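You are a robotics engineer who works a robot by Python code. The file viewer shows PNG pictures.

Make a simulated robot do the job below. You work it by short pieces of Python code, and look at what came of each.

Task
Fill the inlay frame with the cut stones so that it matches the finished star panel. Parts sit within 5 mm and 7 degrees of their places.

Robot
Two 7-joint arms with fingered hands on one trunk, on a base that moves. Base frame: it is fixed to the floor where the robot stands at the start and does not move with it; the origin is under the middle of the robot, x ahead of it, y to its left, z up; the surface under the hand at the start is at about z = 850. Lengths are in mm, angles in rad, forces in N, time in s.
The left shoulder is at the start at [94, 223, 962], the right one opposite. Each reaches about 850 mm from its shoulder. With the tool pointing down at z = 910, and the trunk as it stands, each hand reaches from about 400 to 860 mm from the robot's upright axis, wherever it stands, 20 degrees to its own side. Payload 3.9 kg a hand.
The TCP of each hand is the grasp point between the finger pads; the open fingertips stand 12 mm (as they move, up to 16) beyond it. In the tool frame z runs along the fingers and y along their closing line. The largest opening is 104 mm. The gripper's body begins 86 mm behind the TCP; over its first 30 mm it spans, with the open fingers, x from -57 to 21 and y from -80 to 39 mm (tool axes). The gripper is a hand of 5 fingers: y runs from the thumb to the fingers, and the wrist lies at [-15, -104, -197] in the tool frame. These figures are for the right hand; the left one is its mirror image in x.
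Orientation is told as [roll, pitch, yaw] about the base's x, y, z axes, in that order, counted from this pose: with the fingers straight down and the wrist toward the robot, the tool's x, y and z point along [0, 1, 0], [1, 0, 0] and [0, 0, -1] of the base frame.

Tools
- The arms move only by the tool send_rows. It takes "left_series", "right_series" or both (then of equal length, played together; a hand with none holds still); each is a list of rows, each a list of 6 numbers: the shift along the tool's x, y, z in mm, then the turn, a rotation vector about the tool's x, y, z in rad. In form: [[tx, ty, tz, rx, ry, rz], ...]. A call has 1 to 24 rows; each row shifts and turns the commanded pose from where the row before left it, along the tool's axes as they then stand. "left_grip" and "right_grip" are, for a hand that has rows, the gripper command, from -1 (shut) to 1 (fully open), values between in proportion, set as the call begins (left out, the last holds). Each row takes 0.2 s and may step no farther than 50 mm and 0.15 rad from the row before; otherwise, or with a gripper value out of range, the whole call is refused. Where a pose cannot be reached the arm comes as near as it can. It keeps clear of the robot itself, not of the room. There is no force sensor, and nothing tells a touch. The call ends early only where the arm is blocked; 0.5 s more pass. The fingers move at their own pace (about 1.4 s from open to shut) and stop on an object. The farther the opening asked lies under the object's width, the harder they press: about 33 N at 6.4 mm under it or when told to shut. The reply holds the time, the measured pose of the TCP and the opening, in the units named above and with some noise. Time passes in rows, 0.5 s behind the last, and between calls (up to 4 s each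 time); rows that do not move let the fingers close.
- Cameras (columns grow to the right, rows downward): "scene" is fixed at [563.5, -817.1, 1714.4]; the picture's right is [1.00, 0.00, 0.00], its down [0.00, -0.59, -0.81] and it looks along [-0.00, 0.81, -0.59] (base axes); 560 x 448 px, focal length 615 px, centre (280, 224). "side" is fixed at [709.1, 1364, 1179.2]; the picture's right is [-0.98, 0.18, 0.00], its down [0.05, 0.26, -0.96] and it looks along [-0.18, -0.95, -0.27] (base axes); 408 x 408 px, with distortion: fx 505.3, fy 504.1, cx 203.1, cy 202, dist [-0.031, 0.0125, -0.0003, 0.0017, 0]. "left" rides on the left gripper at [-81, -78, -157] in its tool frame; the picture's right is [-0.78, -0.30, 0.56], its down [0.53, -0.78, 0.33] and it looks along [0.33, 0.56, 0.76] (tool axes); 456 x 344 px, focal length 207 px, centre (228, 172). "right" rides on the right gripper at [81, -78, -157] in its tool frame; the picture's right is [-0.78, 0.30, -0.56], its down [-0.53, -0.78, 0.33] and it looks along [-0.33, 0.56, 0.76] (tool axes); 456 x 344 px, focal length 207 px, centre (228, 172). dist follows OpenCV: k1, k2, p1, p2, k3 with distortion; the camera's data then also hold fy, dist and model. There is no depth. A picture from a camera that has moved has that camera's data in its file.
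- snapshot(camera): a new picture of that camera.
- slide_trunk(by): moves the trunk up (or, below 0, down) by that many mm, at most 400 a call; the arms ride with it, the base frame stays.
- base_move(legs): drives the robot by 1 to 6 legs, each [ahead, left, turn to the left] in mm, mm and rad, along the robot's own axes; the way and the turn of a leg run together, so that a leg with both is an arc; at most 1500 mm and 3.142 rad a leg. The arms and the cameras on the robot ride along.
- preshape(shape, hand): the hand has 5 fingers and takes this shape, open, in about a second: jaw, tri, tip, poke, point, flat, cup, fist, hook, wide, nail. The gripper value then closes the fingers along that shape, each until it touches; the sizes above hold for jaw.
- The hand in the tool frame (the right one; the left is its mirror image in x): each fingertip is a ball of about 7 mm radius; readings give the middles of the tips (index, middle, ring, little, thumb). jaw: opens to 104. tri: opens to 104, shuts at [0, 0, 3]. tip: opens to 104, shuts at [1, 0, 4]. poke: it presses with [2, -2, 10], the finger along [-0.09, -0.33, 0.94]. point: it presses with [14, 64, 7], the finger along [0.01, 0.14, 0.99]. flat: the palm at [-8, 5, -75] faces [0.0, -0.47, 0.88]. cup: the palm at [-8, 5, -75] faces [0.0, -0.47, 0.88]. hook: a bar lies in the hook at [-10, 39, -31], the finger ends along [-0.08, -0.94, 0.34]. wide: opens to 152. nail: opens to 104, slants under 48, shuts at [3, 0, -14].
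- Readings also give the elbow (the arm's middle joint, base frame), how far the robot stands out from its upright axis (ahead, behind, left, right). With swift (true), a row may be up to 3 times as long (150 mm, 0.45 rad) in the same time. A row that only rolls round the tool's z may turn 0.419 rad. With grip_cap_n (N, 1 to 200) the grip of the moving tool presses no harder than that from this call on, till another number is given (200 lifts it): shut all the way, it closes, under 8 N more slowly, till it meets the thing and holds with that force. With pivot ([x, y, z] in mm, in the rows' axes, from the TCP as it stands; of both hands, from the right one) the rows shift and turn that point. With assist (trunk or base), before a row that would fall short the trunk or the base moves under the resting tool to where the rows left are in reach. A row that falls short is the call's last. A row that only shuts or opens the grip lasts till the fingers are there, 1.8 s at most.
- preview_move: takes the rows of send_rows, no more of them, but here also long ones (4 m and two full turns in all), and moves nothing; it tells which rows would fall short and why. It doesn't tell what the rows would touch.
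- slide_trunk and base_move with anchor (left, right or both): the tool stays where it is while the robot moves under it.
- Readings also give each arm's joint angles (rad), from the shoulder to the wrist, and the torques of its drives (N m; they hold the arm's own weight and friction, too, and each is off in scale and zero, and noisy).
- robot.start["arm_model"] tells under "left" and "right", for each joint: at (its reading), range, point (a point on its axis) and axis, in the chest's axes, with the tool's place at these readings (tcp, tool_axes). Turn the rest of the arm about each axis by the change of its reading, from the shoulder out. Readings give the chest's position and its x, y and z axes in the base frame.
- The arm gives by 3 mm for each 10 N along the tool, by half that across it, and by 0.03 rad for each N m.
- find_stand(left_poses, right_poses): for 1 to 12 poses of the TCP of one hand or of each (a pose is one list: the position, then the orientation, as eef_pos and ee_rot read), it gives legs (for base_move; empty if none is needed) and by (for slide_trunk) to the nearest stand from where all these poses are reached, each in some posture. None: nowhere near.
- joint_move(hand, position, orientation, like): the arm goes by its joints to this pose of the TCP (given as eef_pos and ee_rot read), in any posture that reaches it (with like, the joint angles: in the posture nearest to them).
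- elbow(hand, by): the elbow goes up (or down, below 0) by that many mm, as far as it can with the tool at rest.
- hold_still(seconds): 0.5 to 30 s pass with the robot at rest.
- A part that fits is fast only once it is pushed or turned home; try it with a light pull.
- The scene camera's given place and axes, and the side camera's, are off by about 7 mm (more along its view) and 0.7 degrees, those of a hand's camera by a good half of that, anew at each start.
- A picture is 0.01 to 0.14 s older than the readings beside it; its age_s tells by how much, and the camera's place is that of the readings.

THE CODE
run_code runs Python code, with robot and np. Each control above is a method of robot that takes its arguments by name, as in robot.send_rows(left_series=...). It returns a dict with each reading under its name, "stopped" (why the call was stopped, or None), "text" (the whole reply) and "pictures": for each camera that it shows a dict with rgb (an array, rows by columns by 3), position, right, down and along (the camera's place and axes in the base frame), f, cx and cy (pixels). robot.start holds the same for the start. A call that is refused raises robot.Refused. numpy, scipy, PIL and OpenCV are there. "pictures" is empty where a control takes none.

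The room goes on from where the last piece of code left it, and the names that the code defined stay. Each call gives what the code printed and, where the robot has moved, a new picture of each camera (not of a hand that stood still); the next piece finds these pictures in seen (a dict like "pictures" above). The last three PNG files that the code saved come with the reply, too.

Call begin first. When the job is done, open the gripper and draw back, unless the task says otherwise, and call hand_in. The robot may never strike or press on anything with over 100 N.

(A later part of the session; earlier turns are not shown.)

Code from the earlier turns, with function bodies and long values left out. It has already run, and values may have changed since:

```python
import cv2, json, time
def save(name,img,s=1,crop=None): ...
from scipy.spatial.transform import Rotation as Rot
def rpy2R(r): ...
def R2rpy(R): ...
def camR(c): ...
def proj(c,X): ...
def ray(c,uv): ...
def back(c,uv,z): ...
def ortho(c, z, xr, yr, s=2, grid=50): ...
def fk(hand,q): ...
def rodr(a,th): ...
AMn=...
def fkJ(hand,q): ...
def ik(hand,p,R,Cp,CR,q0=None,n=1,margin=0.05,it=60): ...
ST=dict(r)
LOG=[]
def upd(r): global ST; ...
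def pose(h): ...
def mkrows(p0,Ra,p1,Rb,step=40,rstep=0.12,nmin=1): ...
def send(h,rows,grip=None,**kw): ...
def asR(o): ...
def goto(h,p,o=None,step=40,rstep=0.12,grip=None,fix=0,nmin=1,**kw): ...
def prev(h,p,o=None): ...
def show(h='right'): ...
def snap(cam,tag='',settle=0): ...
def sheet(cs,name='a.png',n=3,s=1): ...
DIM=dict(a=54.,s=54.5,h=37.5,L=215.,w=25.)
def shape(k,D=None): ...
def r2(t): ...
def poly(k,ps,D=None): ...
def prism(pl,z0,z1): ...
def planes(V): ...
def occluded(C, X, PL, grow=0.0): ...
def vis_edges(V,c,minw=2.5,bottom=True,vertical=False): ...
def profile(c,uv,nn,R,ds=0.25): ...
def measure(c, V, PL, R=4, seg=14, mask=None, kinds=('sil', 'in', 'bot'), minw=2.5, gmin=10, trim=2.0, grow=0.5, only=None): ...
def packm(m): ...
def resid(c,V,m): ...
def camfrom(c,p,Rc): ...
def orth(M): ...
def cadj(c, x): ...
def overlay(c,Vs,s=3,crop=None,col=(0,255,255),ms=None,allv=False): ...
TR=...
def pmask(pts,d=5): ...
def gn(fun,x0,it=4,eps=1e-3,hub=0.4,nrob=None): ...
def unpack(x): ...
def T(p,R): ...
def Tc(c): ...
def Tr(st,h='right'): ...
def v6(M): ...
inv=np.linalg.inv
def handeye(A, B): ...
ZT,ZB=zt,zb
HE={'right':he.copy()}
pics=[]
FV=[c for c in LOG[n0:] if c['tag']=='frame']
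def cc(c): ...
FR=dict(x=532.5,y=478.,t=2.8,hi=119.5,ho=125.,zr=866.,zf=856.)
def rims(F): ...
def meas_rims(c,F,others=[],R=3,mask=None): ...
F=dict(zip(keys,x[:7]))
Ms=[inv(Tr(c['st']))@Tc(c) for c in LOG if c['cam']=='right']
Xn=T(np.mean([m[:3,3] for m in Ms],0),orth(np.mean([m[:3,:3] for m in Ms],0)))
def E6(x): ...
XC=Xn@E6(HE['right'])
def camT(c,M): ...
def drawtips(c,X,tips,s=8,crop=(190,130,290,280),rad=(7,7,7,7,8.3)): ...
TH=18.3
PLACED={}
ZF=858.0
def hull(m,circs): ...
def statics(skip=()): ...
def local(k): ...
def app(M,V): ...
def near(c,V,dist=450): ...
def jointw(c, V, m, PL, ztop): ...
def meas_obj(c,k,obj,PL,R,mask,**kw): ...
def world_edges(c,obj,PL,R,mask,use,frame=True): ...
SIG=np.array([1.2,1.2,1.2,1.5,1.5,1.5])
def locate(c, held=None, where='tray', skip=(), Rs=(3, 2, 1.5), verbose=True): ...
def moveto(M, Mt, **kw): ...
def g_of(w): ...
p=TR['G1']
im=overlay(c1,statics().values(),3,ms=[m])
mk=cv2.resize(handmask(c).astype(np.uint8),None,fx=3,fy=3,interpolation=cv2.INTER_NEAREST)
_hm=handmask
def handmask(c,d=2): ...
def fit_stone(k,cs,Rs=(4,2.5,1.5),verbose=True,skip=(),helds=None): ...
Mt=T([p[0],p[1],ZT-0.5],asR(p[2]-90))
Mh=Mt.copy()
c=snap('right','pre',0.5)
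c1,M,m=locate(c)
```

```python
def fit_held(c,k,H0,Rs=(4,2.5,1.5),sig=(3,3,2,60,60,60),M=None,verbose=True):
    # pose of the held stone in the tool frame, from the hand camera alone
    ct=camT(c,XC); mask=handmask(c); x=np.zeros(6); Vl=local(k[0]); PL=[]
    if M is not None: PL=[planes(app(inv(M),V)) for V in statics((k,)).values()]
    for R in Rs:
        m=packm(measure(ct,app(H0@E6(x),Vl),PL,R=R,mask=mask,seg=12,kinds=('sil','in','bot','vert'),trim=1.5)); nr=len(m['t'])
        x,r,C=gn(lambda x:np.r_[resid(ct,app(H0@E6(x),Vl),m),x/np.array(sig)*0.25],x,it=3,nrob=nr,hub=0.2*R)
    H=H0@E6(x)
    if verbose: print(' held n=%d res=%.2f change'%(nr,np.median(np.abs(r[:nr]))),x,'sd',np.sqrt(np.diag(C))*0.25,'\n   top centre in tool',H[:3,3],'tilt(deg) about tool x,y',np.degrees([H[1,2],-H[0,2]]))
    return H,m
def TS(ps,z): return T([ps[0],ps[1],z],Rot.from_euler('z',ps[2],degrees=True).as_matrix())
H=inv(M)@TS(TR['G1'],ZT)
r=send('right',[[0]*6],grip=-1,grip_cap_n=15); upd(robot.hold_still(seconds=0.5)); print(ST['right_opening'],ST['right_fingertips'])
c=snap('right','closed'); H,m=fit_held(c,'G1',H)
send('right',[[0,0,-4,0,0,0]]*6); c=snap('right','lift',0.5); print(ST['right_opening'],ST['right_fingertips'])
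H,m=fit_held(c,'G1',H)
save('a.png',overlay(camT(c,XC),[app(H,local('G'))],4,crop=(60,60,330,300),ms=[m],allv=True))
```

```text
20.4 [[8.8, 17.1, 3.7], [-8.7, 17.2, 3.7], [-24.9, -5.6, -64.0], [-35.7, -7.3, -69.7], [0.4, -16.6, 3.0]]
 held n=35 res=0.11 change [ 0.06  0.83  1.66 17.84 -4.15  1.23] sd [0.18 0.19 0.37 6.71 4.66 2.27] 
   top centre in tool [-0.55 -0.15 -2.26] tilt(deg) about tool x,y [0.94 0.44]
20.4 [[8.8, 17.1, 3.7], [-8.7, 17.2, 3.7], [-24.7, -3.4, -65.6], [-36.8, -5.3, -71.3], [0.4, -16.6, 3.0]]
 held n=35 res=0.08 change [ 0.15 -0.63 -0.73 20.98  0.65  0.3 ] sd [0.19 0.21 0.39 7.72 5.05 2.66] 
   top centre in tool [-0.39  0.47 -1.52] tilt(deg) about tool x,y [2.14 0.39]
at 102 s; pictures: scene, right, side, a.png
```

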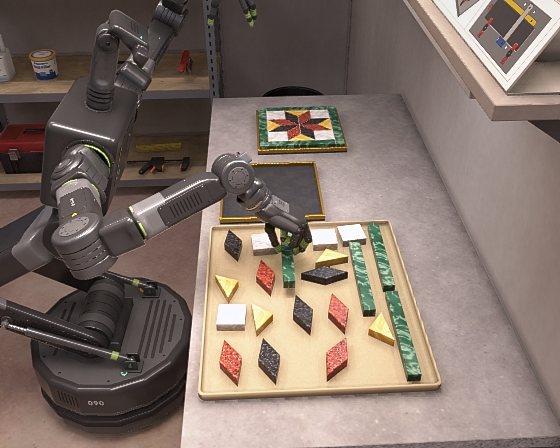

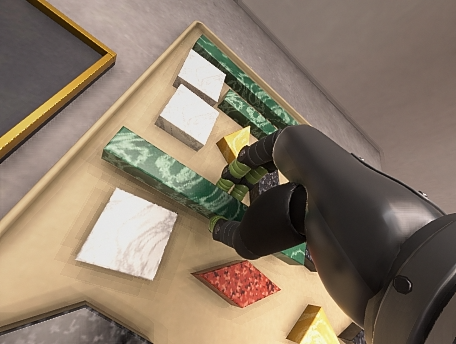

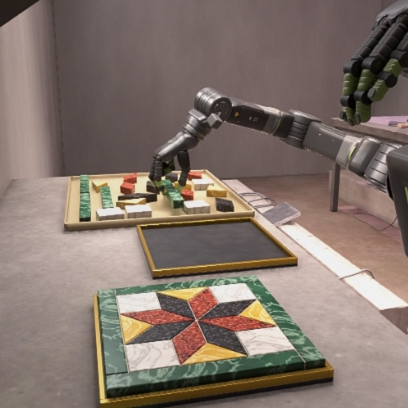

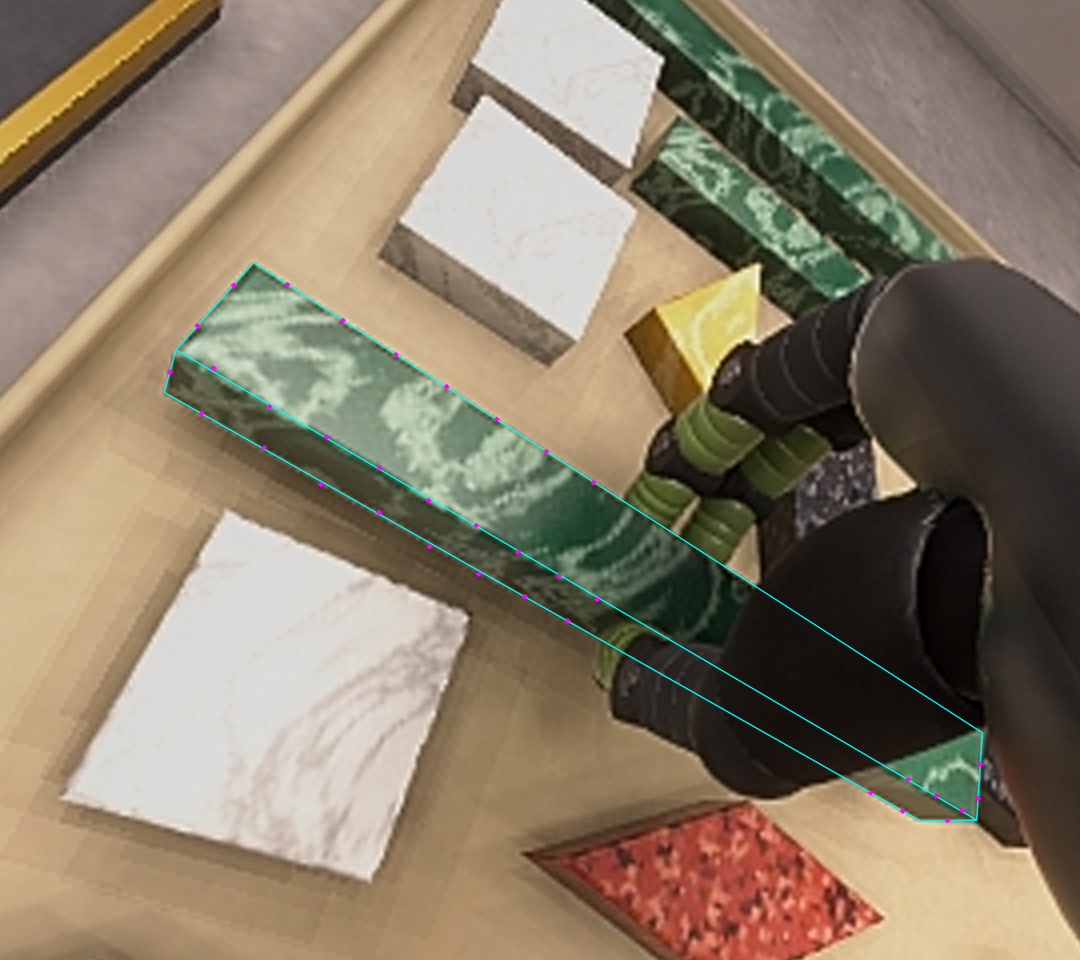

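```python
del TR['G1']
c=snap('right','creep',5); H,m=fit_held(c,'G1',H)
A0=55.; B0=A0/np.sqrt(2); HI=A0+B0; W0=25.
def nominal():
    N={}
    for k in range(8):
        t=22.5+45*k; N['r%d'%k]=np.r_[r2(t)@[A0*np.cos(np.pi/8),0],t]
    for k,(a,b,c_) in enumerate(zip(['NE','NW','SW','SE'],['E','N','W','S'],range(4))):
        N['s'+a]=np.r_[r2(90*k)@[B0+A0/2,B0+A0/2],90*k]
        N['t'+b]=np.r_[r2(90*k)@[HI-B0/3-0.15,0],180+90*k]
        N['g'+b]=np.r_[r2(90*k)@[HI+W0/2,-W0/2],90+90*k]
    return N
NOM=nominal()
def f2w(q): return np.r_[r2(FR['t'])@q[:2]+[FR['x'],FR['y']],q[2]+FR['t']]
def w2f(p): return np.r_[r2(-FR['t'])@(np.array(p[:2])-[FR['x'],FR['y']]),p[2]-FR['t']]
def tool_for(H,ps,zbot): return TS(ps,zbot+TH)@inv(H)
Mt=tool_for(H,f2w(NOM['gE']+[-3,3,0]),ZF+25); print(Mt[:3,3],np.degrees(R2rpy(Mt[:3,:3])))
pp,RR=pose('right'); goto('right',pp+[0,0,40],step=15)
print(prev('right',Mt[:3,3]+[0,0,30],Mt[:3,:3]))
goto('right',Mt[:3,3]+[0,0,30],Mt[:3,:3],step=25); goto('right',Mt[:3,3],Mt[:3,:3],step=10)
c=snap('right','hover',0.5); show(); H,m=fit_held(c,'G1',H); c1,M,m=locate(c,('G1',H),'frame')
def stone_state(M,H):
    S=M@H; ps=np.r_[S[:2,3],np.degrees(np.arctan2(S[1,0],S[0,0]))]; return w2f(ps),S[2,3]-TH-ZF,np.degrees([S[0,2],S[1,2]])
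print(stone_state(M,H),NOM['gE'])
save('a.png',overlay(c1,[app(M@H,local('G'))]+rims(FR),3,ms=[m],allv=True))
```

```text
held n=35 res=0.10 change [ -0.03   0.24   0.2  -11.49  -7.19  -9.16] sd [0.19 0.22 0.39 7.85 4.99 2.73] 
   top centre in tool [-0.43  0.23 -1.73] tilt(deg) about tool x,y [1.49 0.81]
[634.51 473.33 899.56] [-0.81 -1.49  2.87]
every row is in reach
right fingertips at the last pose, as now bent (base frame): [[650.0, 483.0, 927.0], [651.0, 466.0, 927.0], [629.0, 449.0, 997.0], [629.0, 437.0, 1002.0], [617.0, 472.0, 927.0]]
right [635.4, 472.4, 900.0] [-0.63 -1.09  2.52] open 20.0 q [2.342, 0.565, -1.791, 1.637, -1.759, 1.241, -2.068] t 112.6
 held n=33 res=0.10 change [ -0.46   0.5    0.7   -4.8  -12.16   7.71] sd [0.22 0.22 0.41 7.48 5.15 2.76] 
   top centre in tool [-0.9  -0.25 -2.43] tilt(deg) about tool x,y [1.21 1.51]
 located n=79 res=0.23 dev [ 1.1  -0.15 -1.27  0.29 -0.58  0.56] tool [635.72 471.88 900.52] [-0.6  -1.1   2.53]
(array([104.04, -11.48,  90.11]), np.float64(26.66090062443402), array([ 0.16, -0.9 ])) [106.39 -12.5   90.  ]
at 113 s; pictures: scene, right, side, a.png
```

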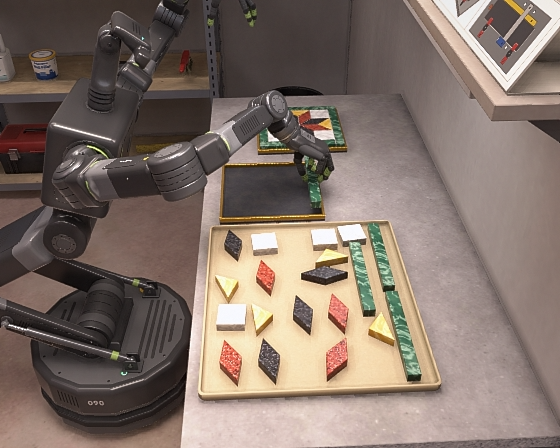

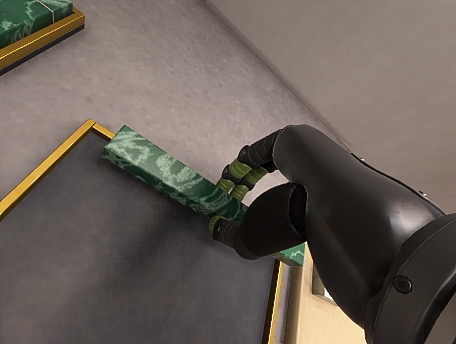

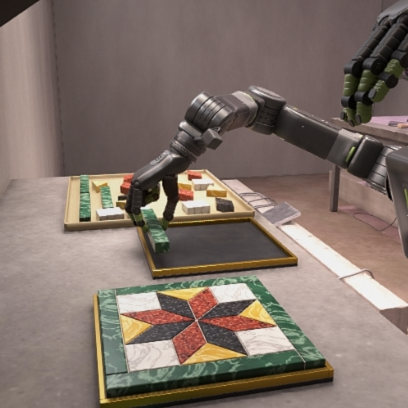

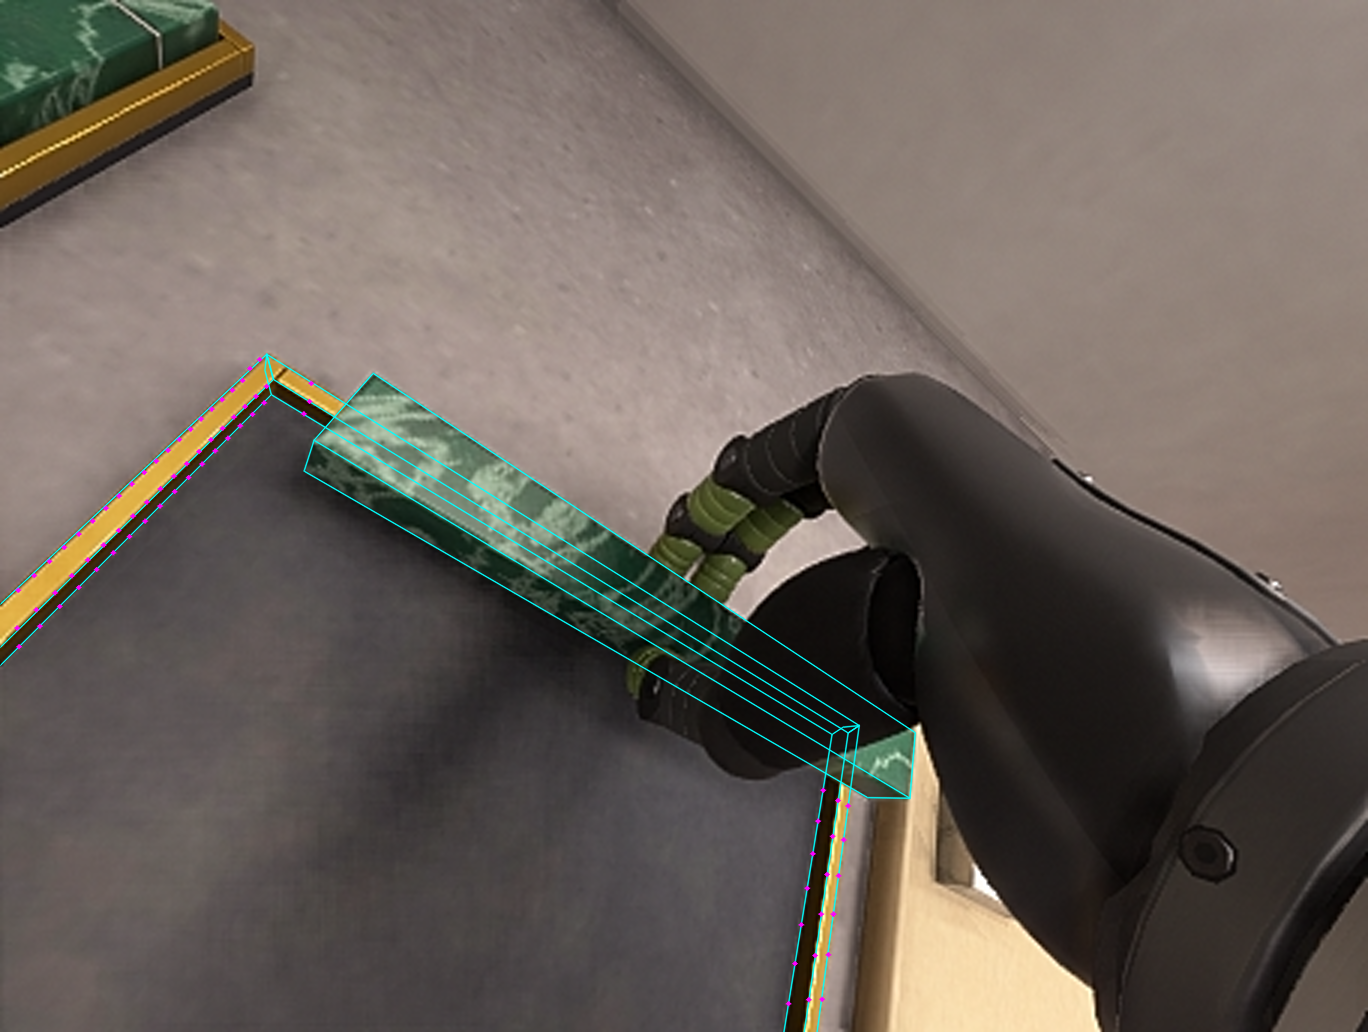

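```python
def look(k,H,tag='place',settle=0.5,verbose=False):
    c=snap('right',tag,settle); H,mh=fit_held(c,k,H,verbose=verbose,Rs=(3,2,1.5)); c1,M,m=locate(c,(k,H),'frame',verbose=verbose)
    q,zb_,tl=stone_state(M,H); print('  stone in frame',q,'bottom %.1f'%zb_,'tilt',tl,'| in tool',H[:3,3],np.degrees([H[1,2],-H[0,2]]),'open',ST['right_opening'])
    c['H']=H; return c,c1,M,H,m,mh
moveto(M,tool_for(H,f2w(NOM['gE']+[-3,3,0]),ZF+13)); c,c1,M,H,m,mh=look('G1',H)
moveto(M,tool_for(H,f2w(NOM['gE']+[-3,3,0]),ZF+5.5)); c,c1,M,H,m,mh=look('G1',H)
save('a.png',overlay(c1,[app(M@H,local('G'))]+rims(FR),5,crop=(40,90,320,310),allv=True))
save('b.png',c['rgb'],5,(40,90,320,310))
```

```text
stone in frame [102.77  -9.02  90.21] bottom 13.5 tilt [-0.63 -0.29] | in tool [-1.   -0.41 -2.54] [0.62 1.71] open 20.0
  stone in frame [102.48 -10.14  88.99] bottom 5.1 tilt [ 0.52 -1.31] | in tool [-1.4  -0.42 -2.46] [1.06 2.74] open 20.1
at 115 s; pictures: scene, right, side, a.png, b.png
```

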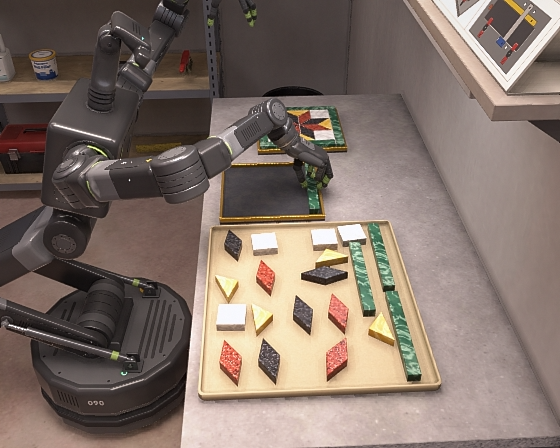

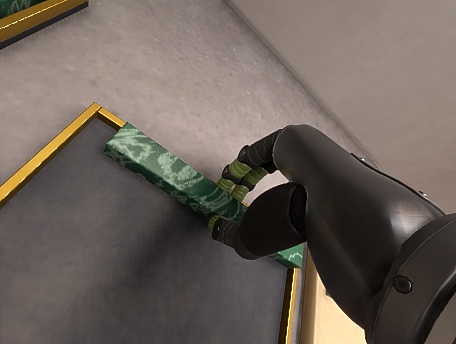

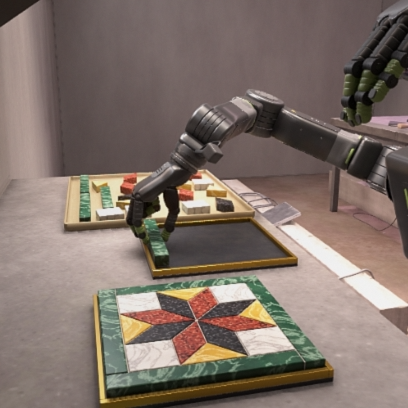

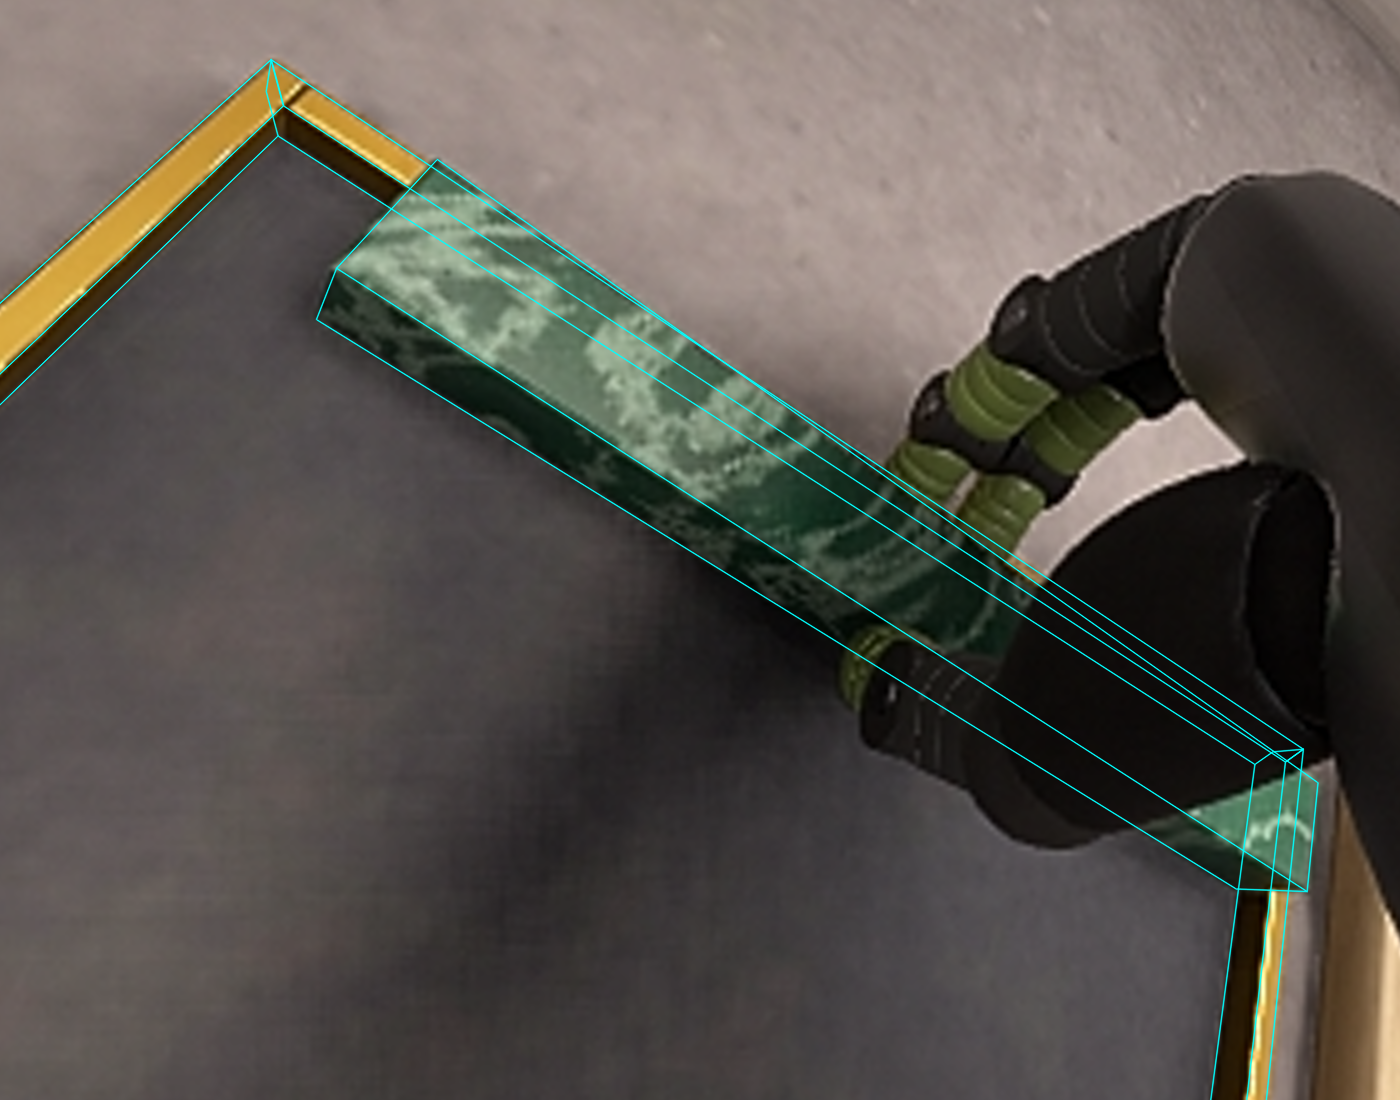

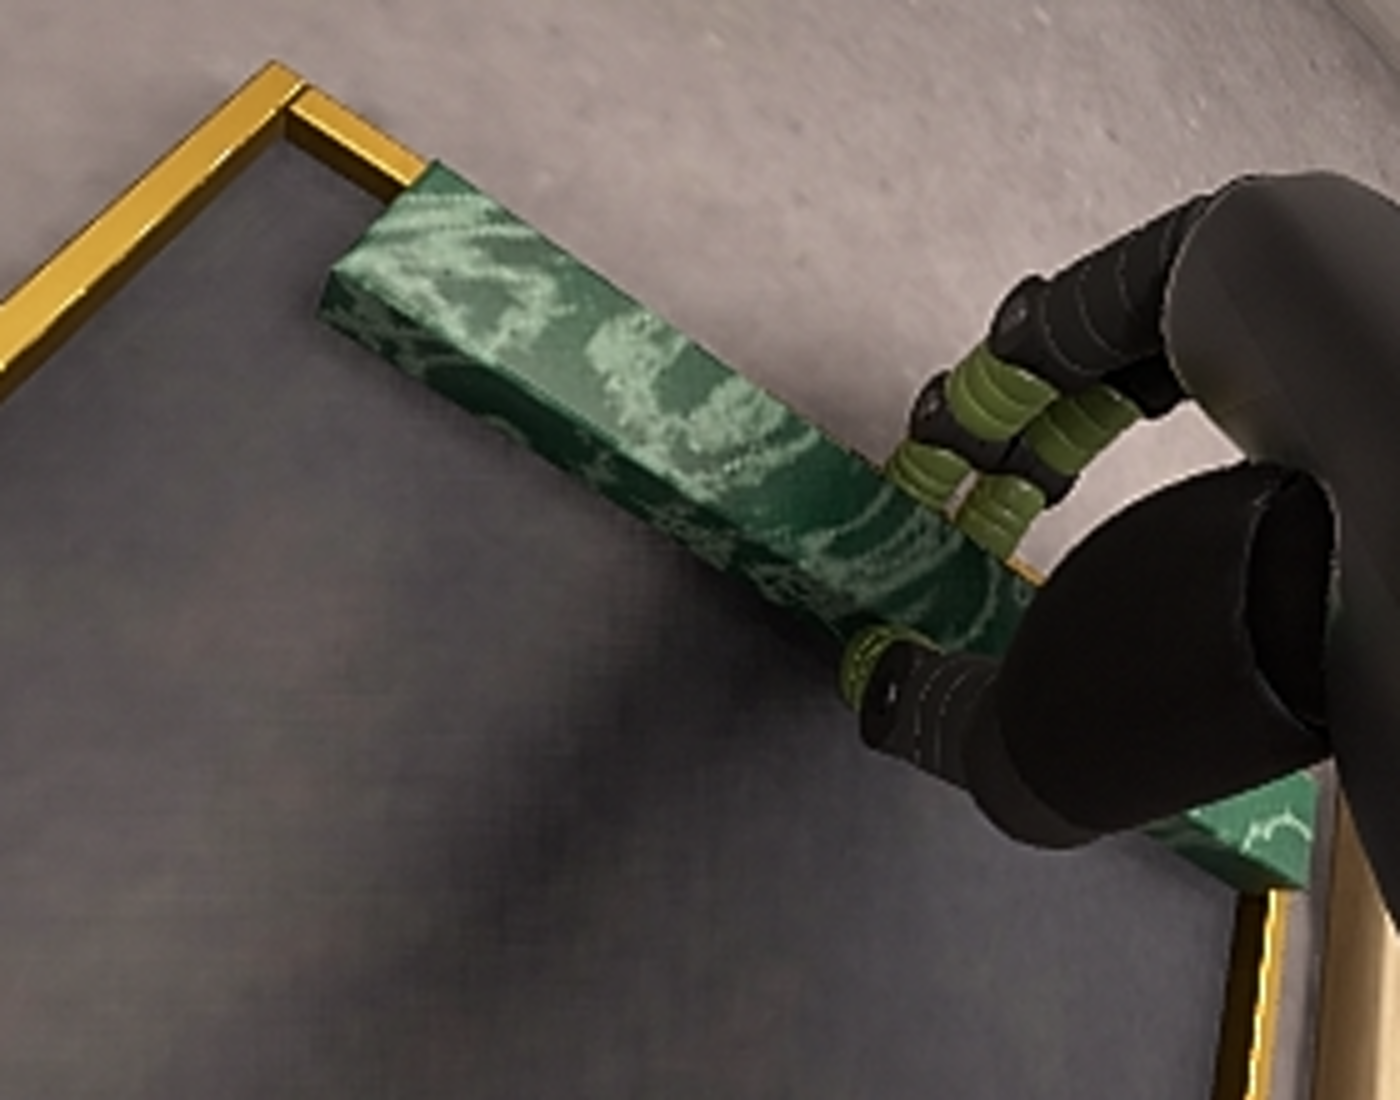

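```python
moveto(M,tool_for(H,f2w(np.array([106.0,-11.5,90])),ZF+5.0),step=1.5); c,c1,M,H,m,mh=look('G1',H)
moveto(M,tool_for(H,f2w(np.array([108.0,-12.2,90])),ZF+5.0),step=1); c,c1,M,H,m,mh=look('G1',H)
save('a.png',overlay(c1,[app(M@H,local('G'))]+rims(FR),5,crop=(40,90,320,310),allv=True))
print(ST['right_joint torques'],ST['right_fingertips'])
```

```text
stone in frame [106.8  -10.88  90.42] bottom 4.7 tilt [-0.16  0.09] | in tool [-1.1  -0.34 -2.34] [0.96 2.68] open 19.9
  stone in frame [107.31 -12.22  90.23] bottom 5.3 tilt [0.78 0.39] | in tool [-1.13 -0.49 -2.45] [1.8  2.63] open 19.8
[14.38, -0.88, 11.18, -2.44, -2.25, -0.59, 0.15] [[8.8, 17.1, 3.7], [-9.0, 16.3, 3.7], [-24.7, -3.4, -65.6], [-36.8, -5.3, -71.3], [0.1, -16.7, 2.9]]
at 117 s; pictures: scene, right, side, a.png
```

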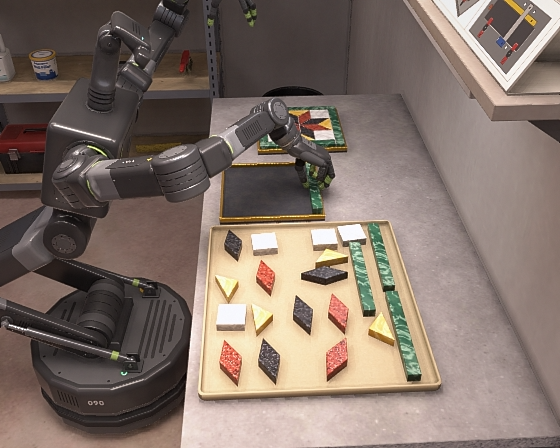

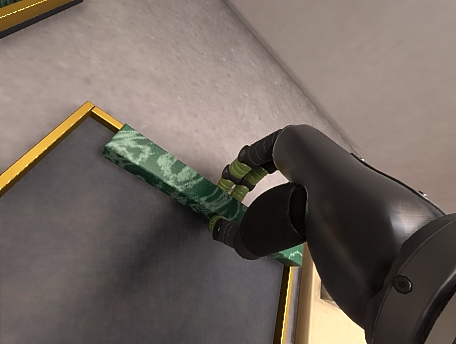

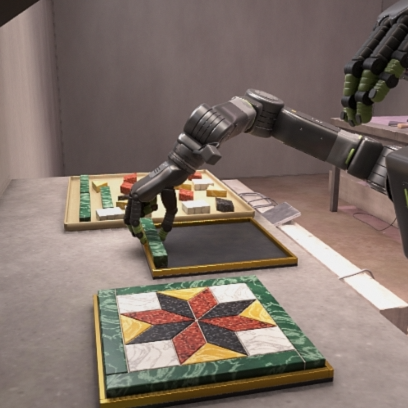

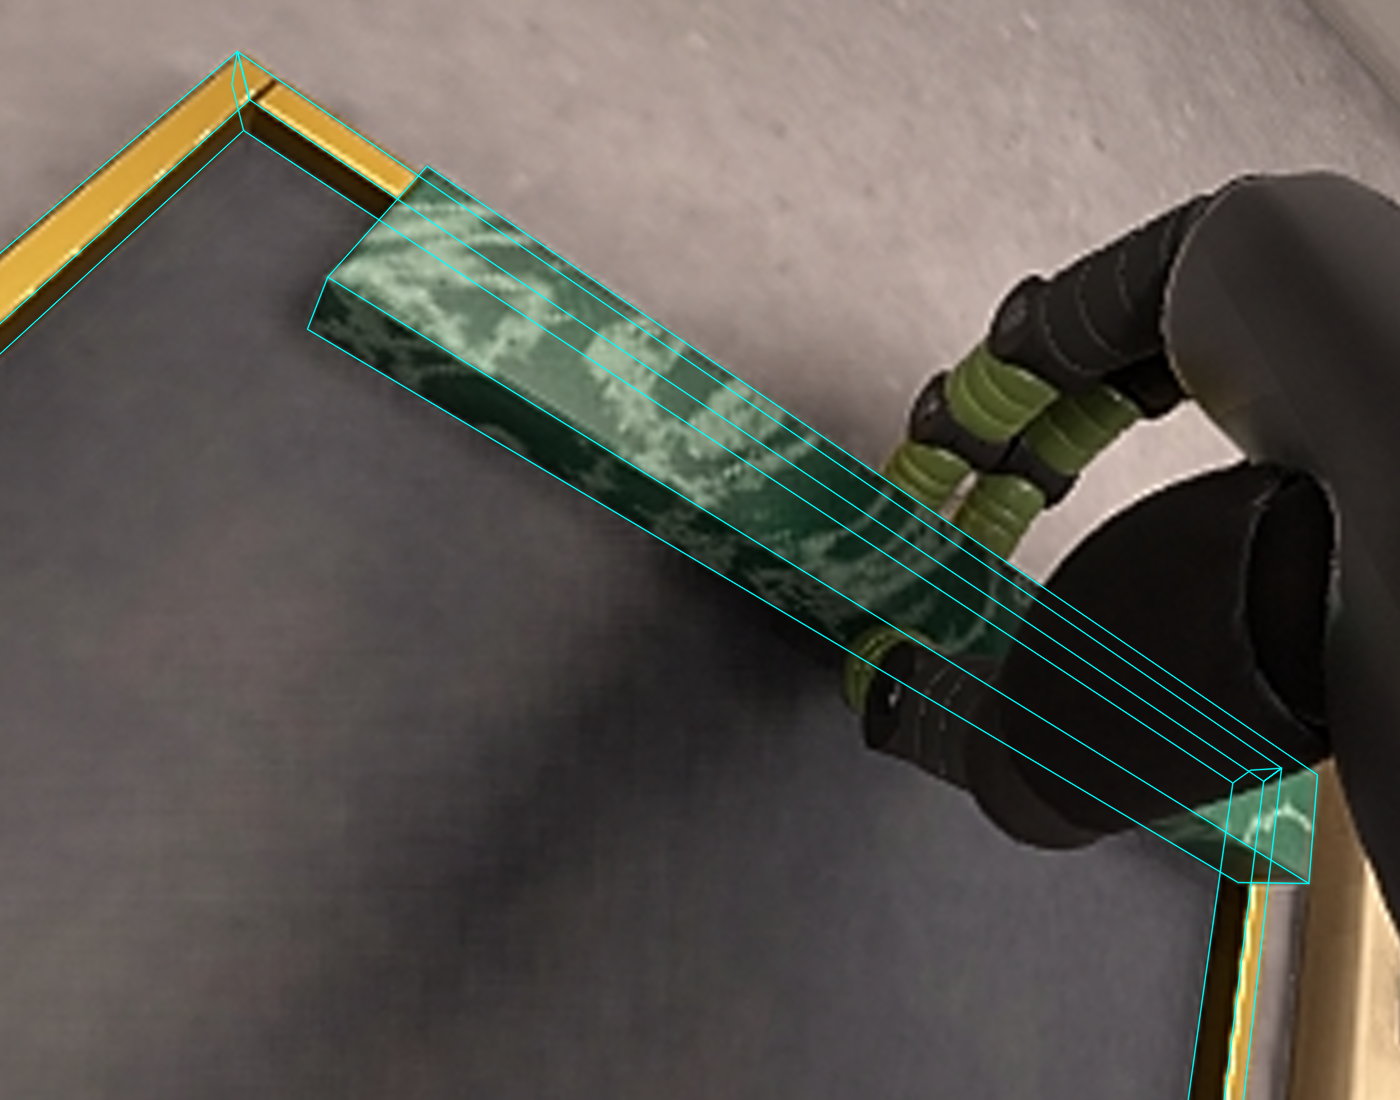

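```python
send('right',[[0,0,1.0,0,0,0]]); c,c1,M,H,m,mh=look('G1',H)
q,_,_=stone_state(M,H)
send('right',[[0]*6],grip=g_of(34)); upd(robot.hold_still(seconds=0.5))
PLACED['G1']=f2w(q); SLOT={'G1':'gE'}
c=snap('right','released'); save('a.png',c['rgb'],4,(40,90,320,310))
pp,RR=pose('right'); goto('right',pp+[0,0,40],step=10)
SV=[]
for p_,o in [([600,400,950],0),([620,470,940],-40),([600,400,960],30),([560,340,960],[0,10,0])]:
    goto('right',p_,o); c=snap('right','survey',0.5); SV.append(c)
sheet(SV,'b.png',2,1.5)
```

```text
stone in frame [107.28 -12.25  90.24] bottom 5.1 tilt [0.42 0.38] | in tool [-1.18 -0.85 -2.55] [1.51 2.59] open 19.9
at 131 s; pictures: scene, right, side, a.png, b.png
```

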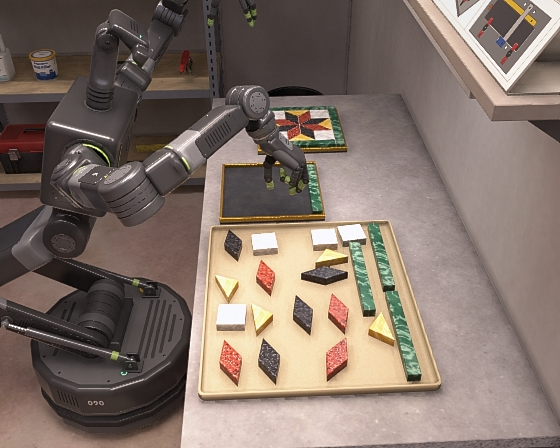

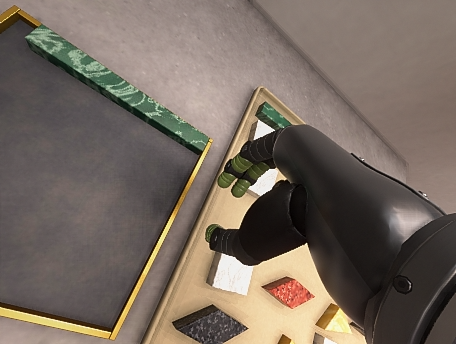

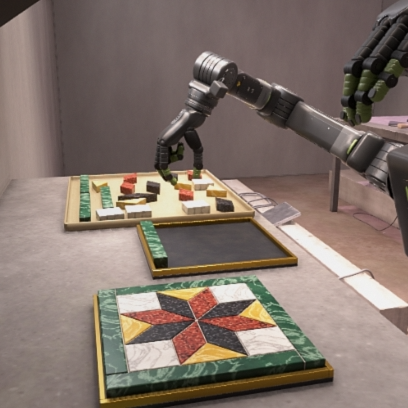

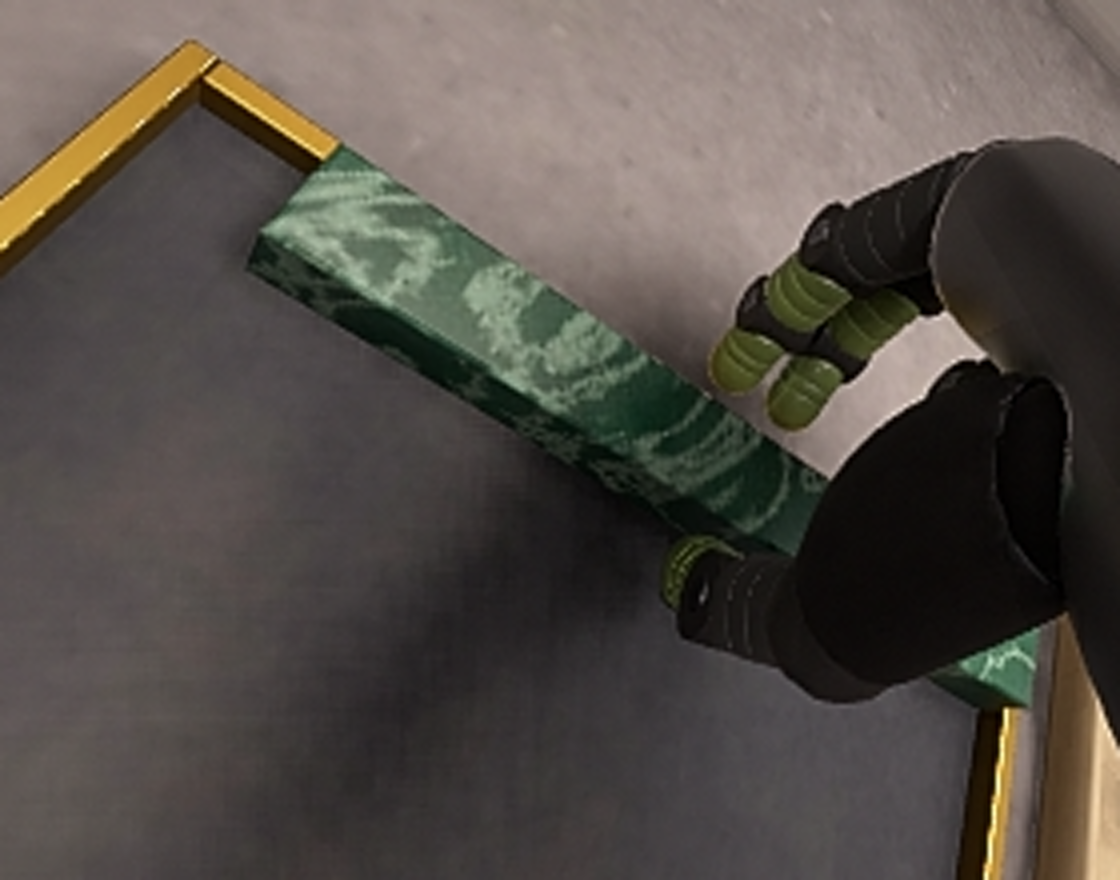

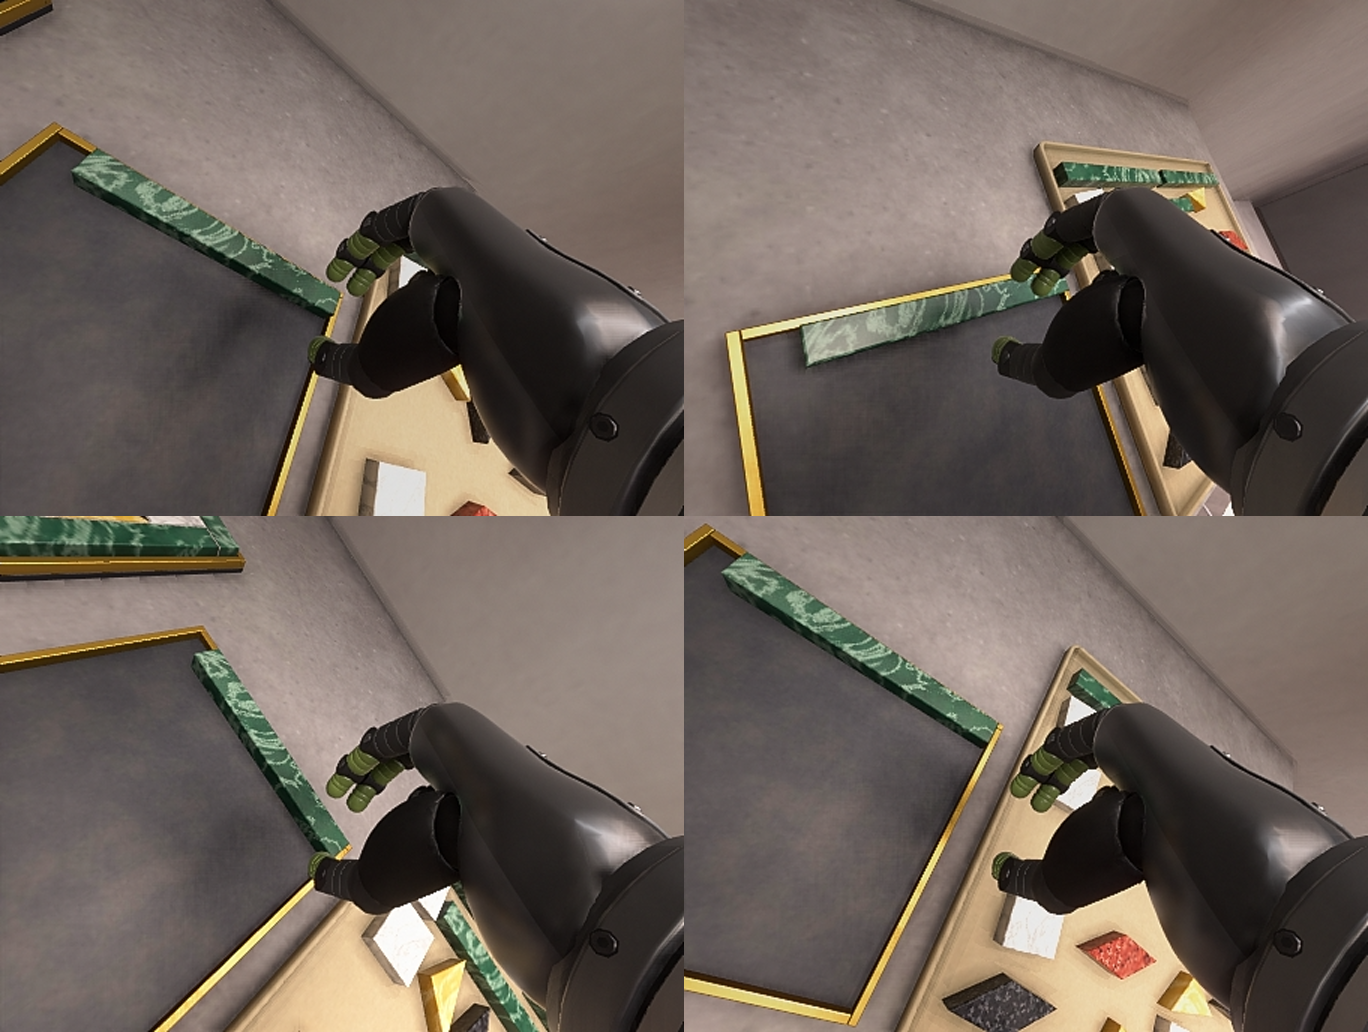

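```python
FR.update(dict(bi=0.0,bs=0.0))
def rimV(F):
    # 4 prisms; then the same with the inner top edge as seen from inside (bevel highlight)
    return np.concatenate(rims(F))
def ba(views,free,fkeys=(),its=(2.5,2,1.5),present=None,dims=(),tray=True,verbose=True):
    global ZF
    nv=len(views); nf=len(fkeys); nd=len(dims)
    x=np.r_[[FR[k] for k in fkeys],[DIM[k] for k in dims],np.concatenate([PLACED[k] for k in free]) if free else [],np.concatenate([v6(inv(Tc(cc(c)))@c['loc']) if 'loc' in c else np.zeros(6) for c in views])]; x0=x.copy(); ng=len(x)-6*nv
    def un(x):
        F=dict(FR); F.update(zip(fkeys,x[:nf])); D=dict(DIM); D.update(zip(dims,x[nf:nf+nd])); Pp=dict(PLACED); Pp.update({k:x[nf+nd+3*i:nf+nd+3*i+3] for i,k in enumerate(free)})
        obj={k:prism(poly(k[0],v,D),F['zf'],F['zf']+TH) for k,v in Pp.items()}
        if tray: obj.update({k:prism(poly(k[0],v),ZB,ZT) for k,v in TR.items() if v[1]>180})
        return F,D,Pp,obj,x[ng:].reshape(nv,6)
    masks=[handmask(c) for c in views]; c0=[cc(c) for c in views]
    for R in its:
        F,D,Pp,obj,dv=un(x); MM=[]; off=dict(zip(obj,32+np.cumsum([0]+[len(V) for V in obj.values()])))
        for v,c in enumerate(views):
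            c1=cadj(c0[v],dv[v]); have=[k for k in obj if k in TR or present is None or k in present[v]]
            PL={k:planes(obj[k]) for k in have}; ml=meas_rims(c1,F,list(PL.values()),R=R,mask=masks[v])
            ml=[m[:5]+(m[5]*RW[(m[0]%8,m[6])],m[6]) for m in ml]
            PL.update({'rim%d'%i:planes(V) for i,V in enumerate(rims(F))})
            for k in have:
                if near(c1,obj[k]): ml+=[(m[0]+off[k],m[1]+off[k])+m[2:5]+(m[5]*(0.5 if k in TR else 1),m[6]) for m in meas_obj(c1,k,obj,PL,R,masks[v])]
            MM.append(packm(ml))
        nr=sum(len(m['t']) for m in MM)
        def fun(x):
            F,D,Pp,obj,dv=un(x); V=np.concatenate(rims(F)+list(obj.values()))
            return np.concatenate([resid(cadj(c0[v],dv[v]),V,MM[v]) for v in range(nv)]+[(dv/SIG).ravel()*0.25,(x[:ng]-x0[:ng])*0.05])
        x,r,C=gn(fun,x,it=2,nrob=nr,hub=0.2*R)
    F,D,Pp,obj,dv=un(x); sd=np.sqrt(np.diag(C))*0.3
    for v,c in enumerate(views): c['loc']=Tc(cadj(c0[v],dv[v]))
    FR.update({k:float(F[k]) for k in fkeys}); ZF=FR['zf']; DIM.update(D)
    for k in free: PLACED[k]=np.array(Pp[k])
    if verbose:
        print('ba n=%d res=%.2f'%(nr,np.median(np.abs(r[:nr]))),{k:round(FR[k],2) for k in fkeys},{k:round(DIM[k],2) for k in dims},'view dev rms',dv.std(0))
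        for i,k in enumerate(free):
            e=w2f(PLACED[k])-NOM[SLOT[k]]; e[2]=(e[2]+45)%90-45
            print('  ',k,SLOT[k],'off nominal',e,'sd',sd[nf+nd+3*i:nf+nd+3*i+3],'moved',PLACED[k]-x0[nf+nd+3*i:nf+nd+3*i+3])
    return MM,r,dv
from collections import defaultdict
RW=defaultdict(lambda:1.0)
FV[0].pop('loc',None)
vv=FV[1:6]+SV
MM,r,dv=ba(vv,['G1'],('x','y','t','hi','ho','zr','zf'),present=[()]*5+[('G1',)]*4)
print(dv)
k=0; agg=defaultdict(list)
for v,m in enumerate(MM):
    for n in range(len(m['t'])):
        if m['i'][n]<32: agg[(m['i'][n]//8,m['i'][n]%8,m['kind'][n])].append(r[k]/m['w'][n])
        k+=1
for kk in sorted(agg,key=lambda a:(a[1],a[2],a[0])): print(kk,len(agg[kk]),'%.2f %.2f'%(np.median(agg[kk]),np.std(agg[kk])))
save('a.png',overlay(camT(SV[1],SV[1]['loc']),[statics()['G1']]+rims(FR),5,crop=(10,150,300,344),allv=True))
```

```text
ba n=796 res=0.10 {'x': 531.75, 'y': 478.79, 't': 2.79, 'hi': 119.29, 'ho': 124.74, 'zr': 865.89, 'zf': 856.93} {} view dev rms [0.52 0.64 0.85 0.75 0.4  0.96]
   G1 gE off nominal [ 1.17 -0.09  0.03] sd [0.3  0.36 0.06] moved [ 1.07  1.09 -0.24]
[[-1.52 -1.39  0.06  0.91  0.04  1.51]
 [-1.73 -0.57  1.06 -0.7  -0.02  0.45]
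 [-1.13 -0.05 -0.14 -0.6   0.21  0.93]
 [-0.11 -1.24  1.68  0.84  0.01 -0.83]
 [-0.98 -0.8   0.53 -1.12 -0.25  0.4 ]
 [-1.7  -0.52  0.44  0.46 -0.39  0.11]
 [-0.42  0.77 -1.59  0.95 -1.07 -1.47]
 [-1.32 -1.12  0.52  0.66 -0.18 -1.02]
 [-1.07 -0.93  0.34  0.6   0.42  1.03]]
(np.int64(0), np.int64(1), 'sil') 55 -0.21 0.20
(np.int64(1), np.int64(1), 'sil') 66 -0.36 0.31
(np.int64(2), np.int64(1), 'sil') 35 0.09 0.21
(np.int64(3), np.int64(1), 'sil') 58 0.07 0.15
(np.int64(0), np.int64(3), 'in') 36 -0.18 0.13
(np.int64(1), np.int64(3), 'in') 46 -0.07 0.09
(np.int64(2), np.int64(3), 'in') 25 0.06 0.08
(np.int64(3), np.int64(3), 'in') 39 0.01 0.15
(np.int64(2), np.int64(3), 'sil') 12 0.02 0.04
(np.int64(0), np.int64(7), 'bot') 35 0.01 0.07
(np.int64(1), np.int64(7), 'bot') 47 -0.08 0.12
(np.int64(2), np.int64(7), 'bot') 25 0.07 0.07
(np.int64(3), np.int64(7), 'bot') 40 0.03 0.06
at 131 s; pictures: a.png
```

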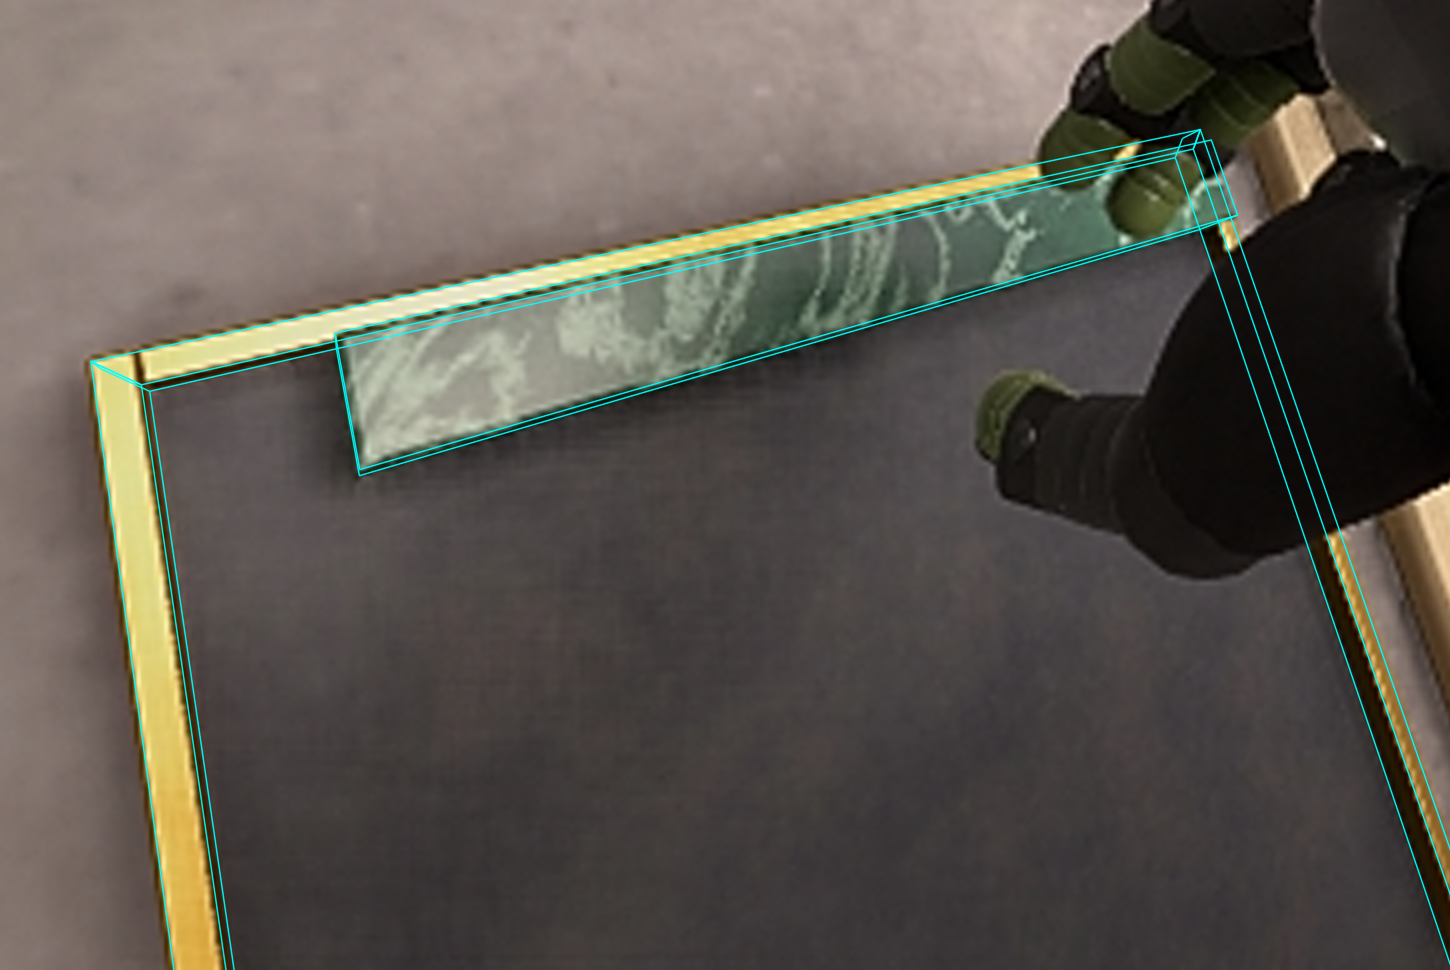

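```python
RW[(1,'sil')]=0.4
def meas_rims_w(c,F,others=[],R=3,mask=None): return [m[:5]+(m[5]*RW[(m[0]%8,m[6])],m[6]) for m in meas_rims(c,F,others,R,mask)]
def world_edges(c,obj,PL,R,mask,use,frame=True):
    Vs=[]; ml=[]; off=0
    if frame:
        ml+=meas_rims_w(c,FR,[p for n,p in PL.items() if not n.startswith('rim')],R=R,mask=mask); Vs+=rims(FR); off=32
    for k in use:
        if not near(c,obj[k]): continue
        ml+=[(m[0]+off,m[1]+off)+m[2:] for m in meas_obj(c,k,obj,PL,R,mask)]; Vs.append(obj[k]); off+=len(obj[k])
    return np.concatenate(Vs),packm(ml)
CR0=np.array([[0.9551,0,-0.2963],[0,1,0],[0.2963,0,0.9551]]).T
QN=np.array([2.4,0.55,-1.75,1.65,-1.6,1.35,-1.9])
def margin(p,yaw,by,bx=0,hd=0):
    Rz=Rot.from_euler('z',hd).as_matrix(); Cp=np.array([bx,by,0])+Rz@[58,0,974]; CR=Rz@CR0
    q0=QN.copy(); q0[6]-=np.radians(yaw)-hd; lo,hi=AMn['right']['rng'].T
    q,e=ik('right',np.array(p,float),asR(yaw),Cp,CR,q0=q0,margin=0.0,it=40)
    if e>2e-3: return -e,q
    best=(-1,q)
    for i in range(8):
        mg=np.minimum(q-lo,hi-q); mg[3]=min(mg[3],q[3]-0.45)
        if mg.min()>best[0]: best=(mg.min(),q.copy())
        _,_,J,_=fkJ('right',q); nv=np.linalg.svd(J)[2][-1]; g=np.exp(-(q-lo)*5)-np.exp(-(hi-q)*5)
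        q,e=ik('right',np.array(p,float),asR(yaw),Cp,CR,q0=q+nv*np.sign(nv@g)*0.1,margin=0.0,it=6)
        if e>2e-3: break
    return best
def stands(p,yaw,bys=range(200,951,75)):
    return {by:round(float(margin(p,yaw,by)[0]),2) for by in bys}
t0=time.time()
print('G3',stands([775,209,874],2)); pN=f2w(NOM['gN']); print(pN,stands([pN[0],pN[1],880],-87)); print(stands([pN[0],pN[1],880],93)); print(time.time()-t0)
```

```text
G3 {200: -0.05, 275: 0.27, 350: 0.4, 425: 0.32, 500: 0.14, 575: -0.12, 650: -0.25, 725: -0.33, 800: -0.4, 875: -0.52, 950: -0.64}
[539.05 585.67 182.79] {200: -0.83, 275: -0.58, 350: -0.38, 425: -0.2, 500: -0.03, 575: 0.15, 650: 0.21, 725: 0.25, 800: 0.26, 875: 0.21, 950: 0.17}
{200: -0.6, 275: -0.61, 350: -0.63, 425: -0.62, 500: -0.59, 575: -0.6, 650: -0.6, 725: -0.55, 800: -0.64, 875: -0.82, 950: -0.95}
0.7654750347137451
at 131 s; pictures: none, as the robot has not moved
```

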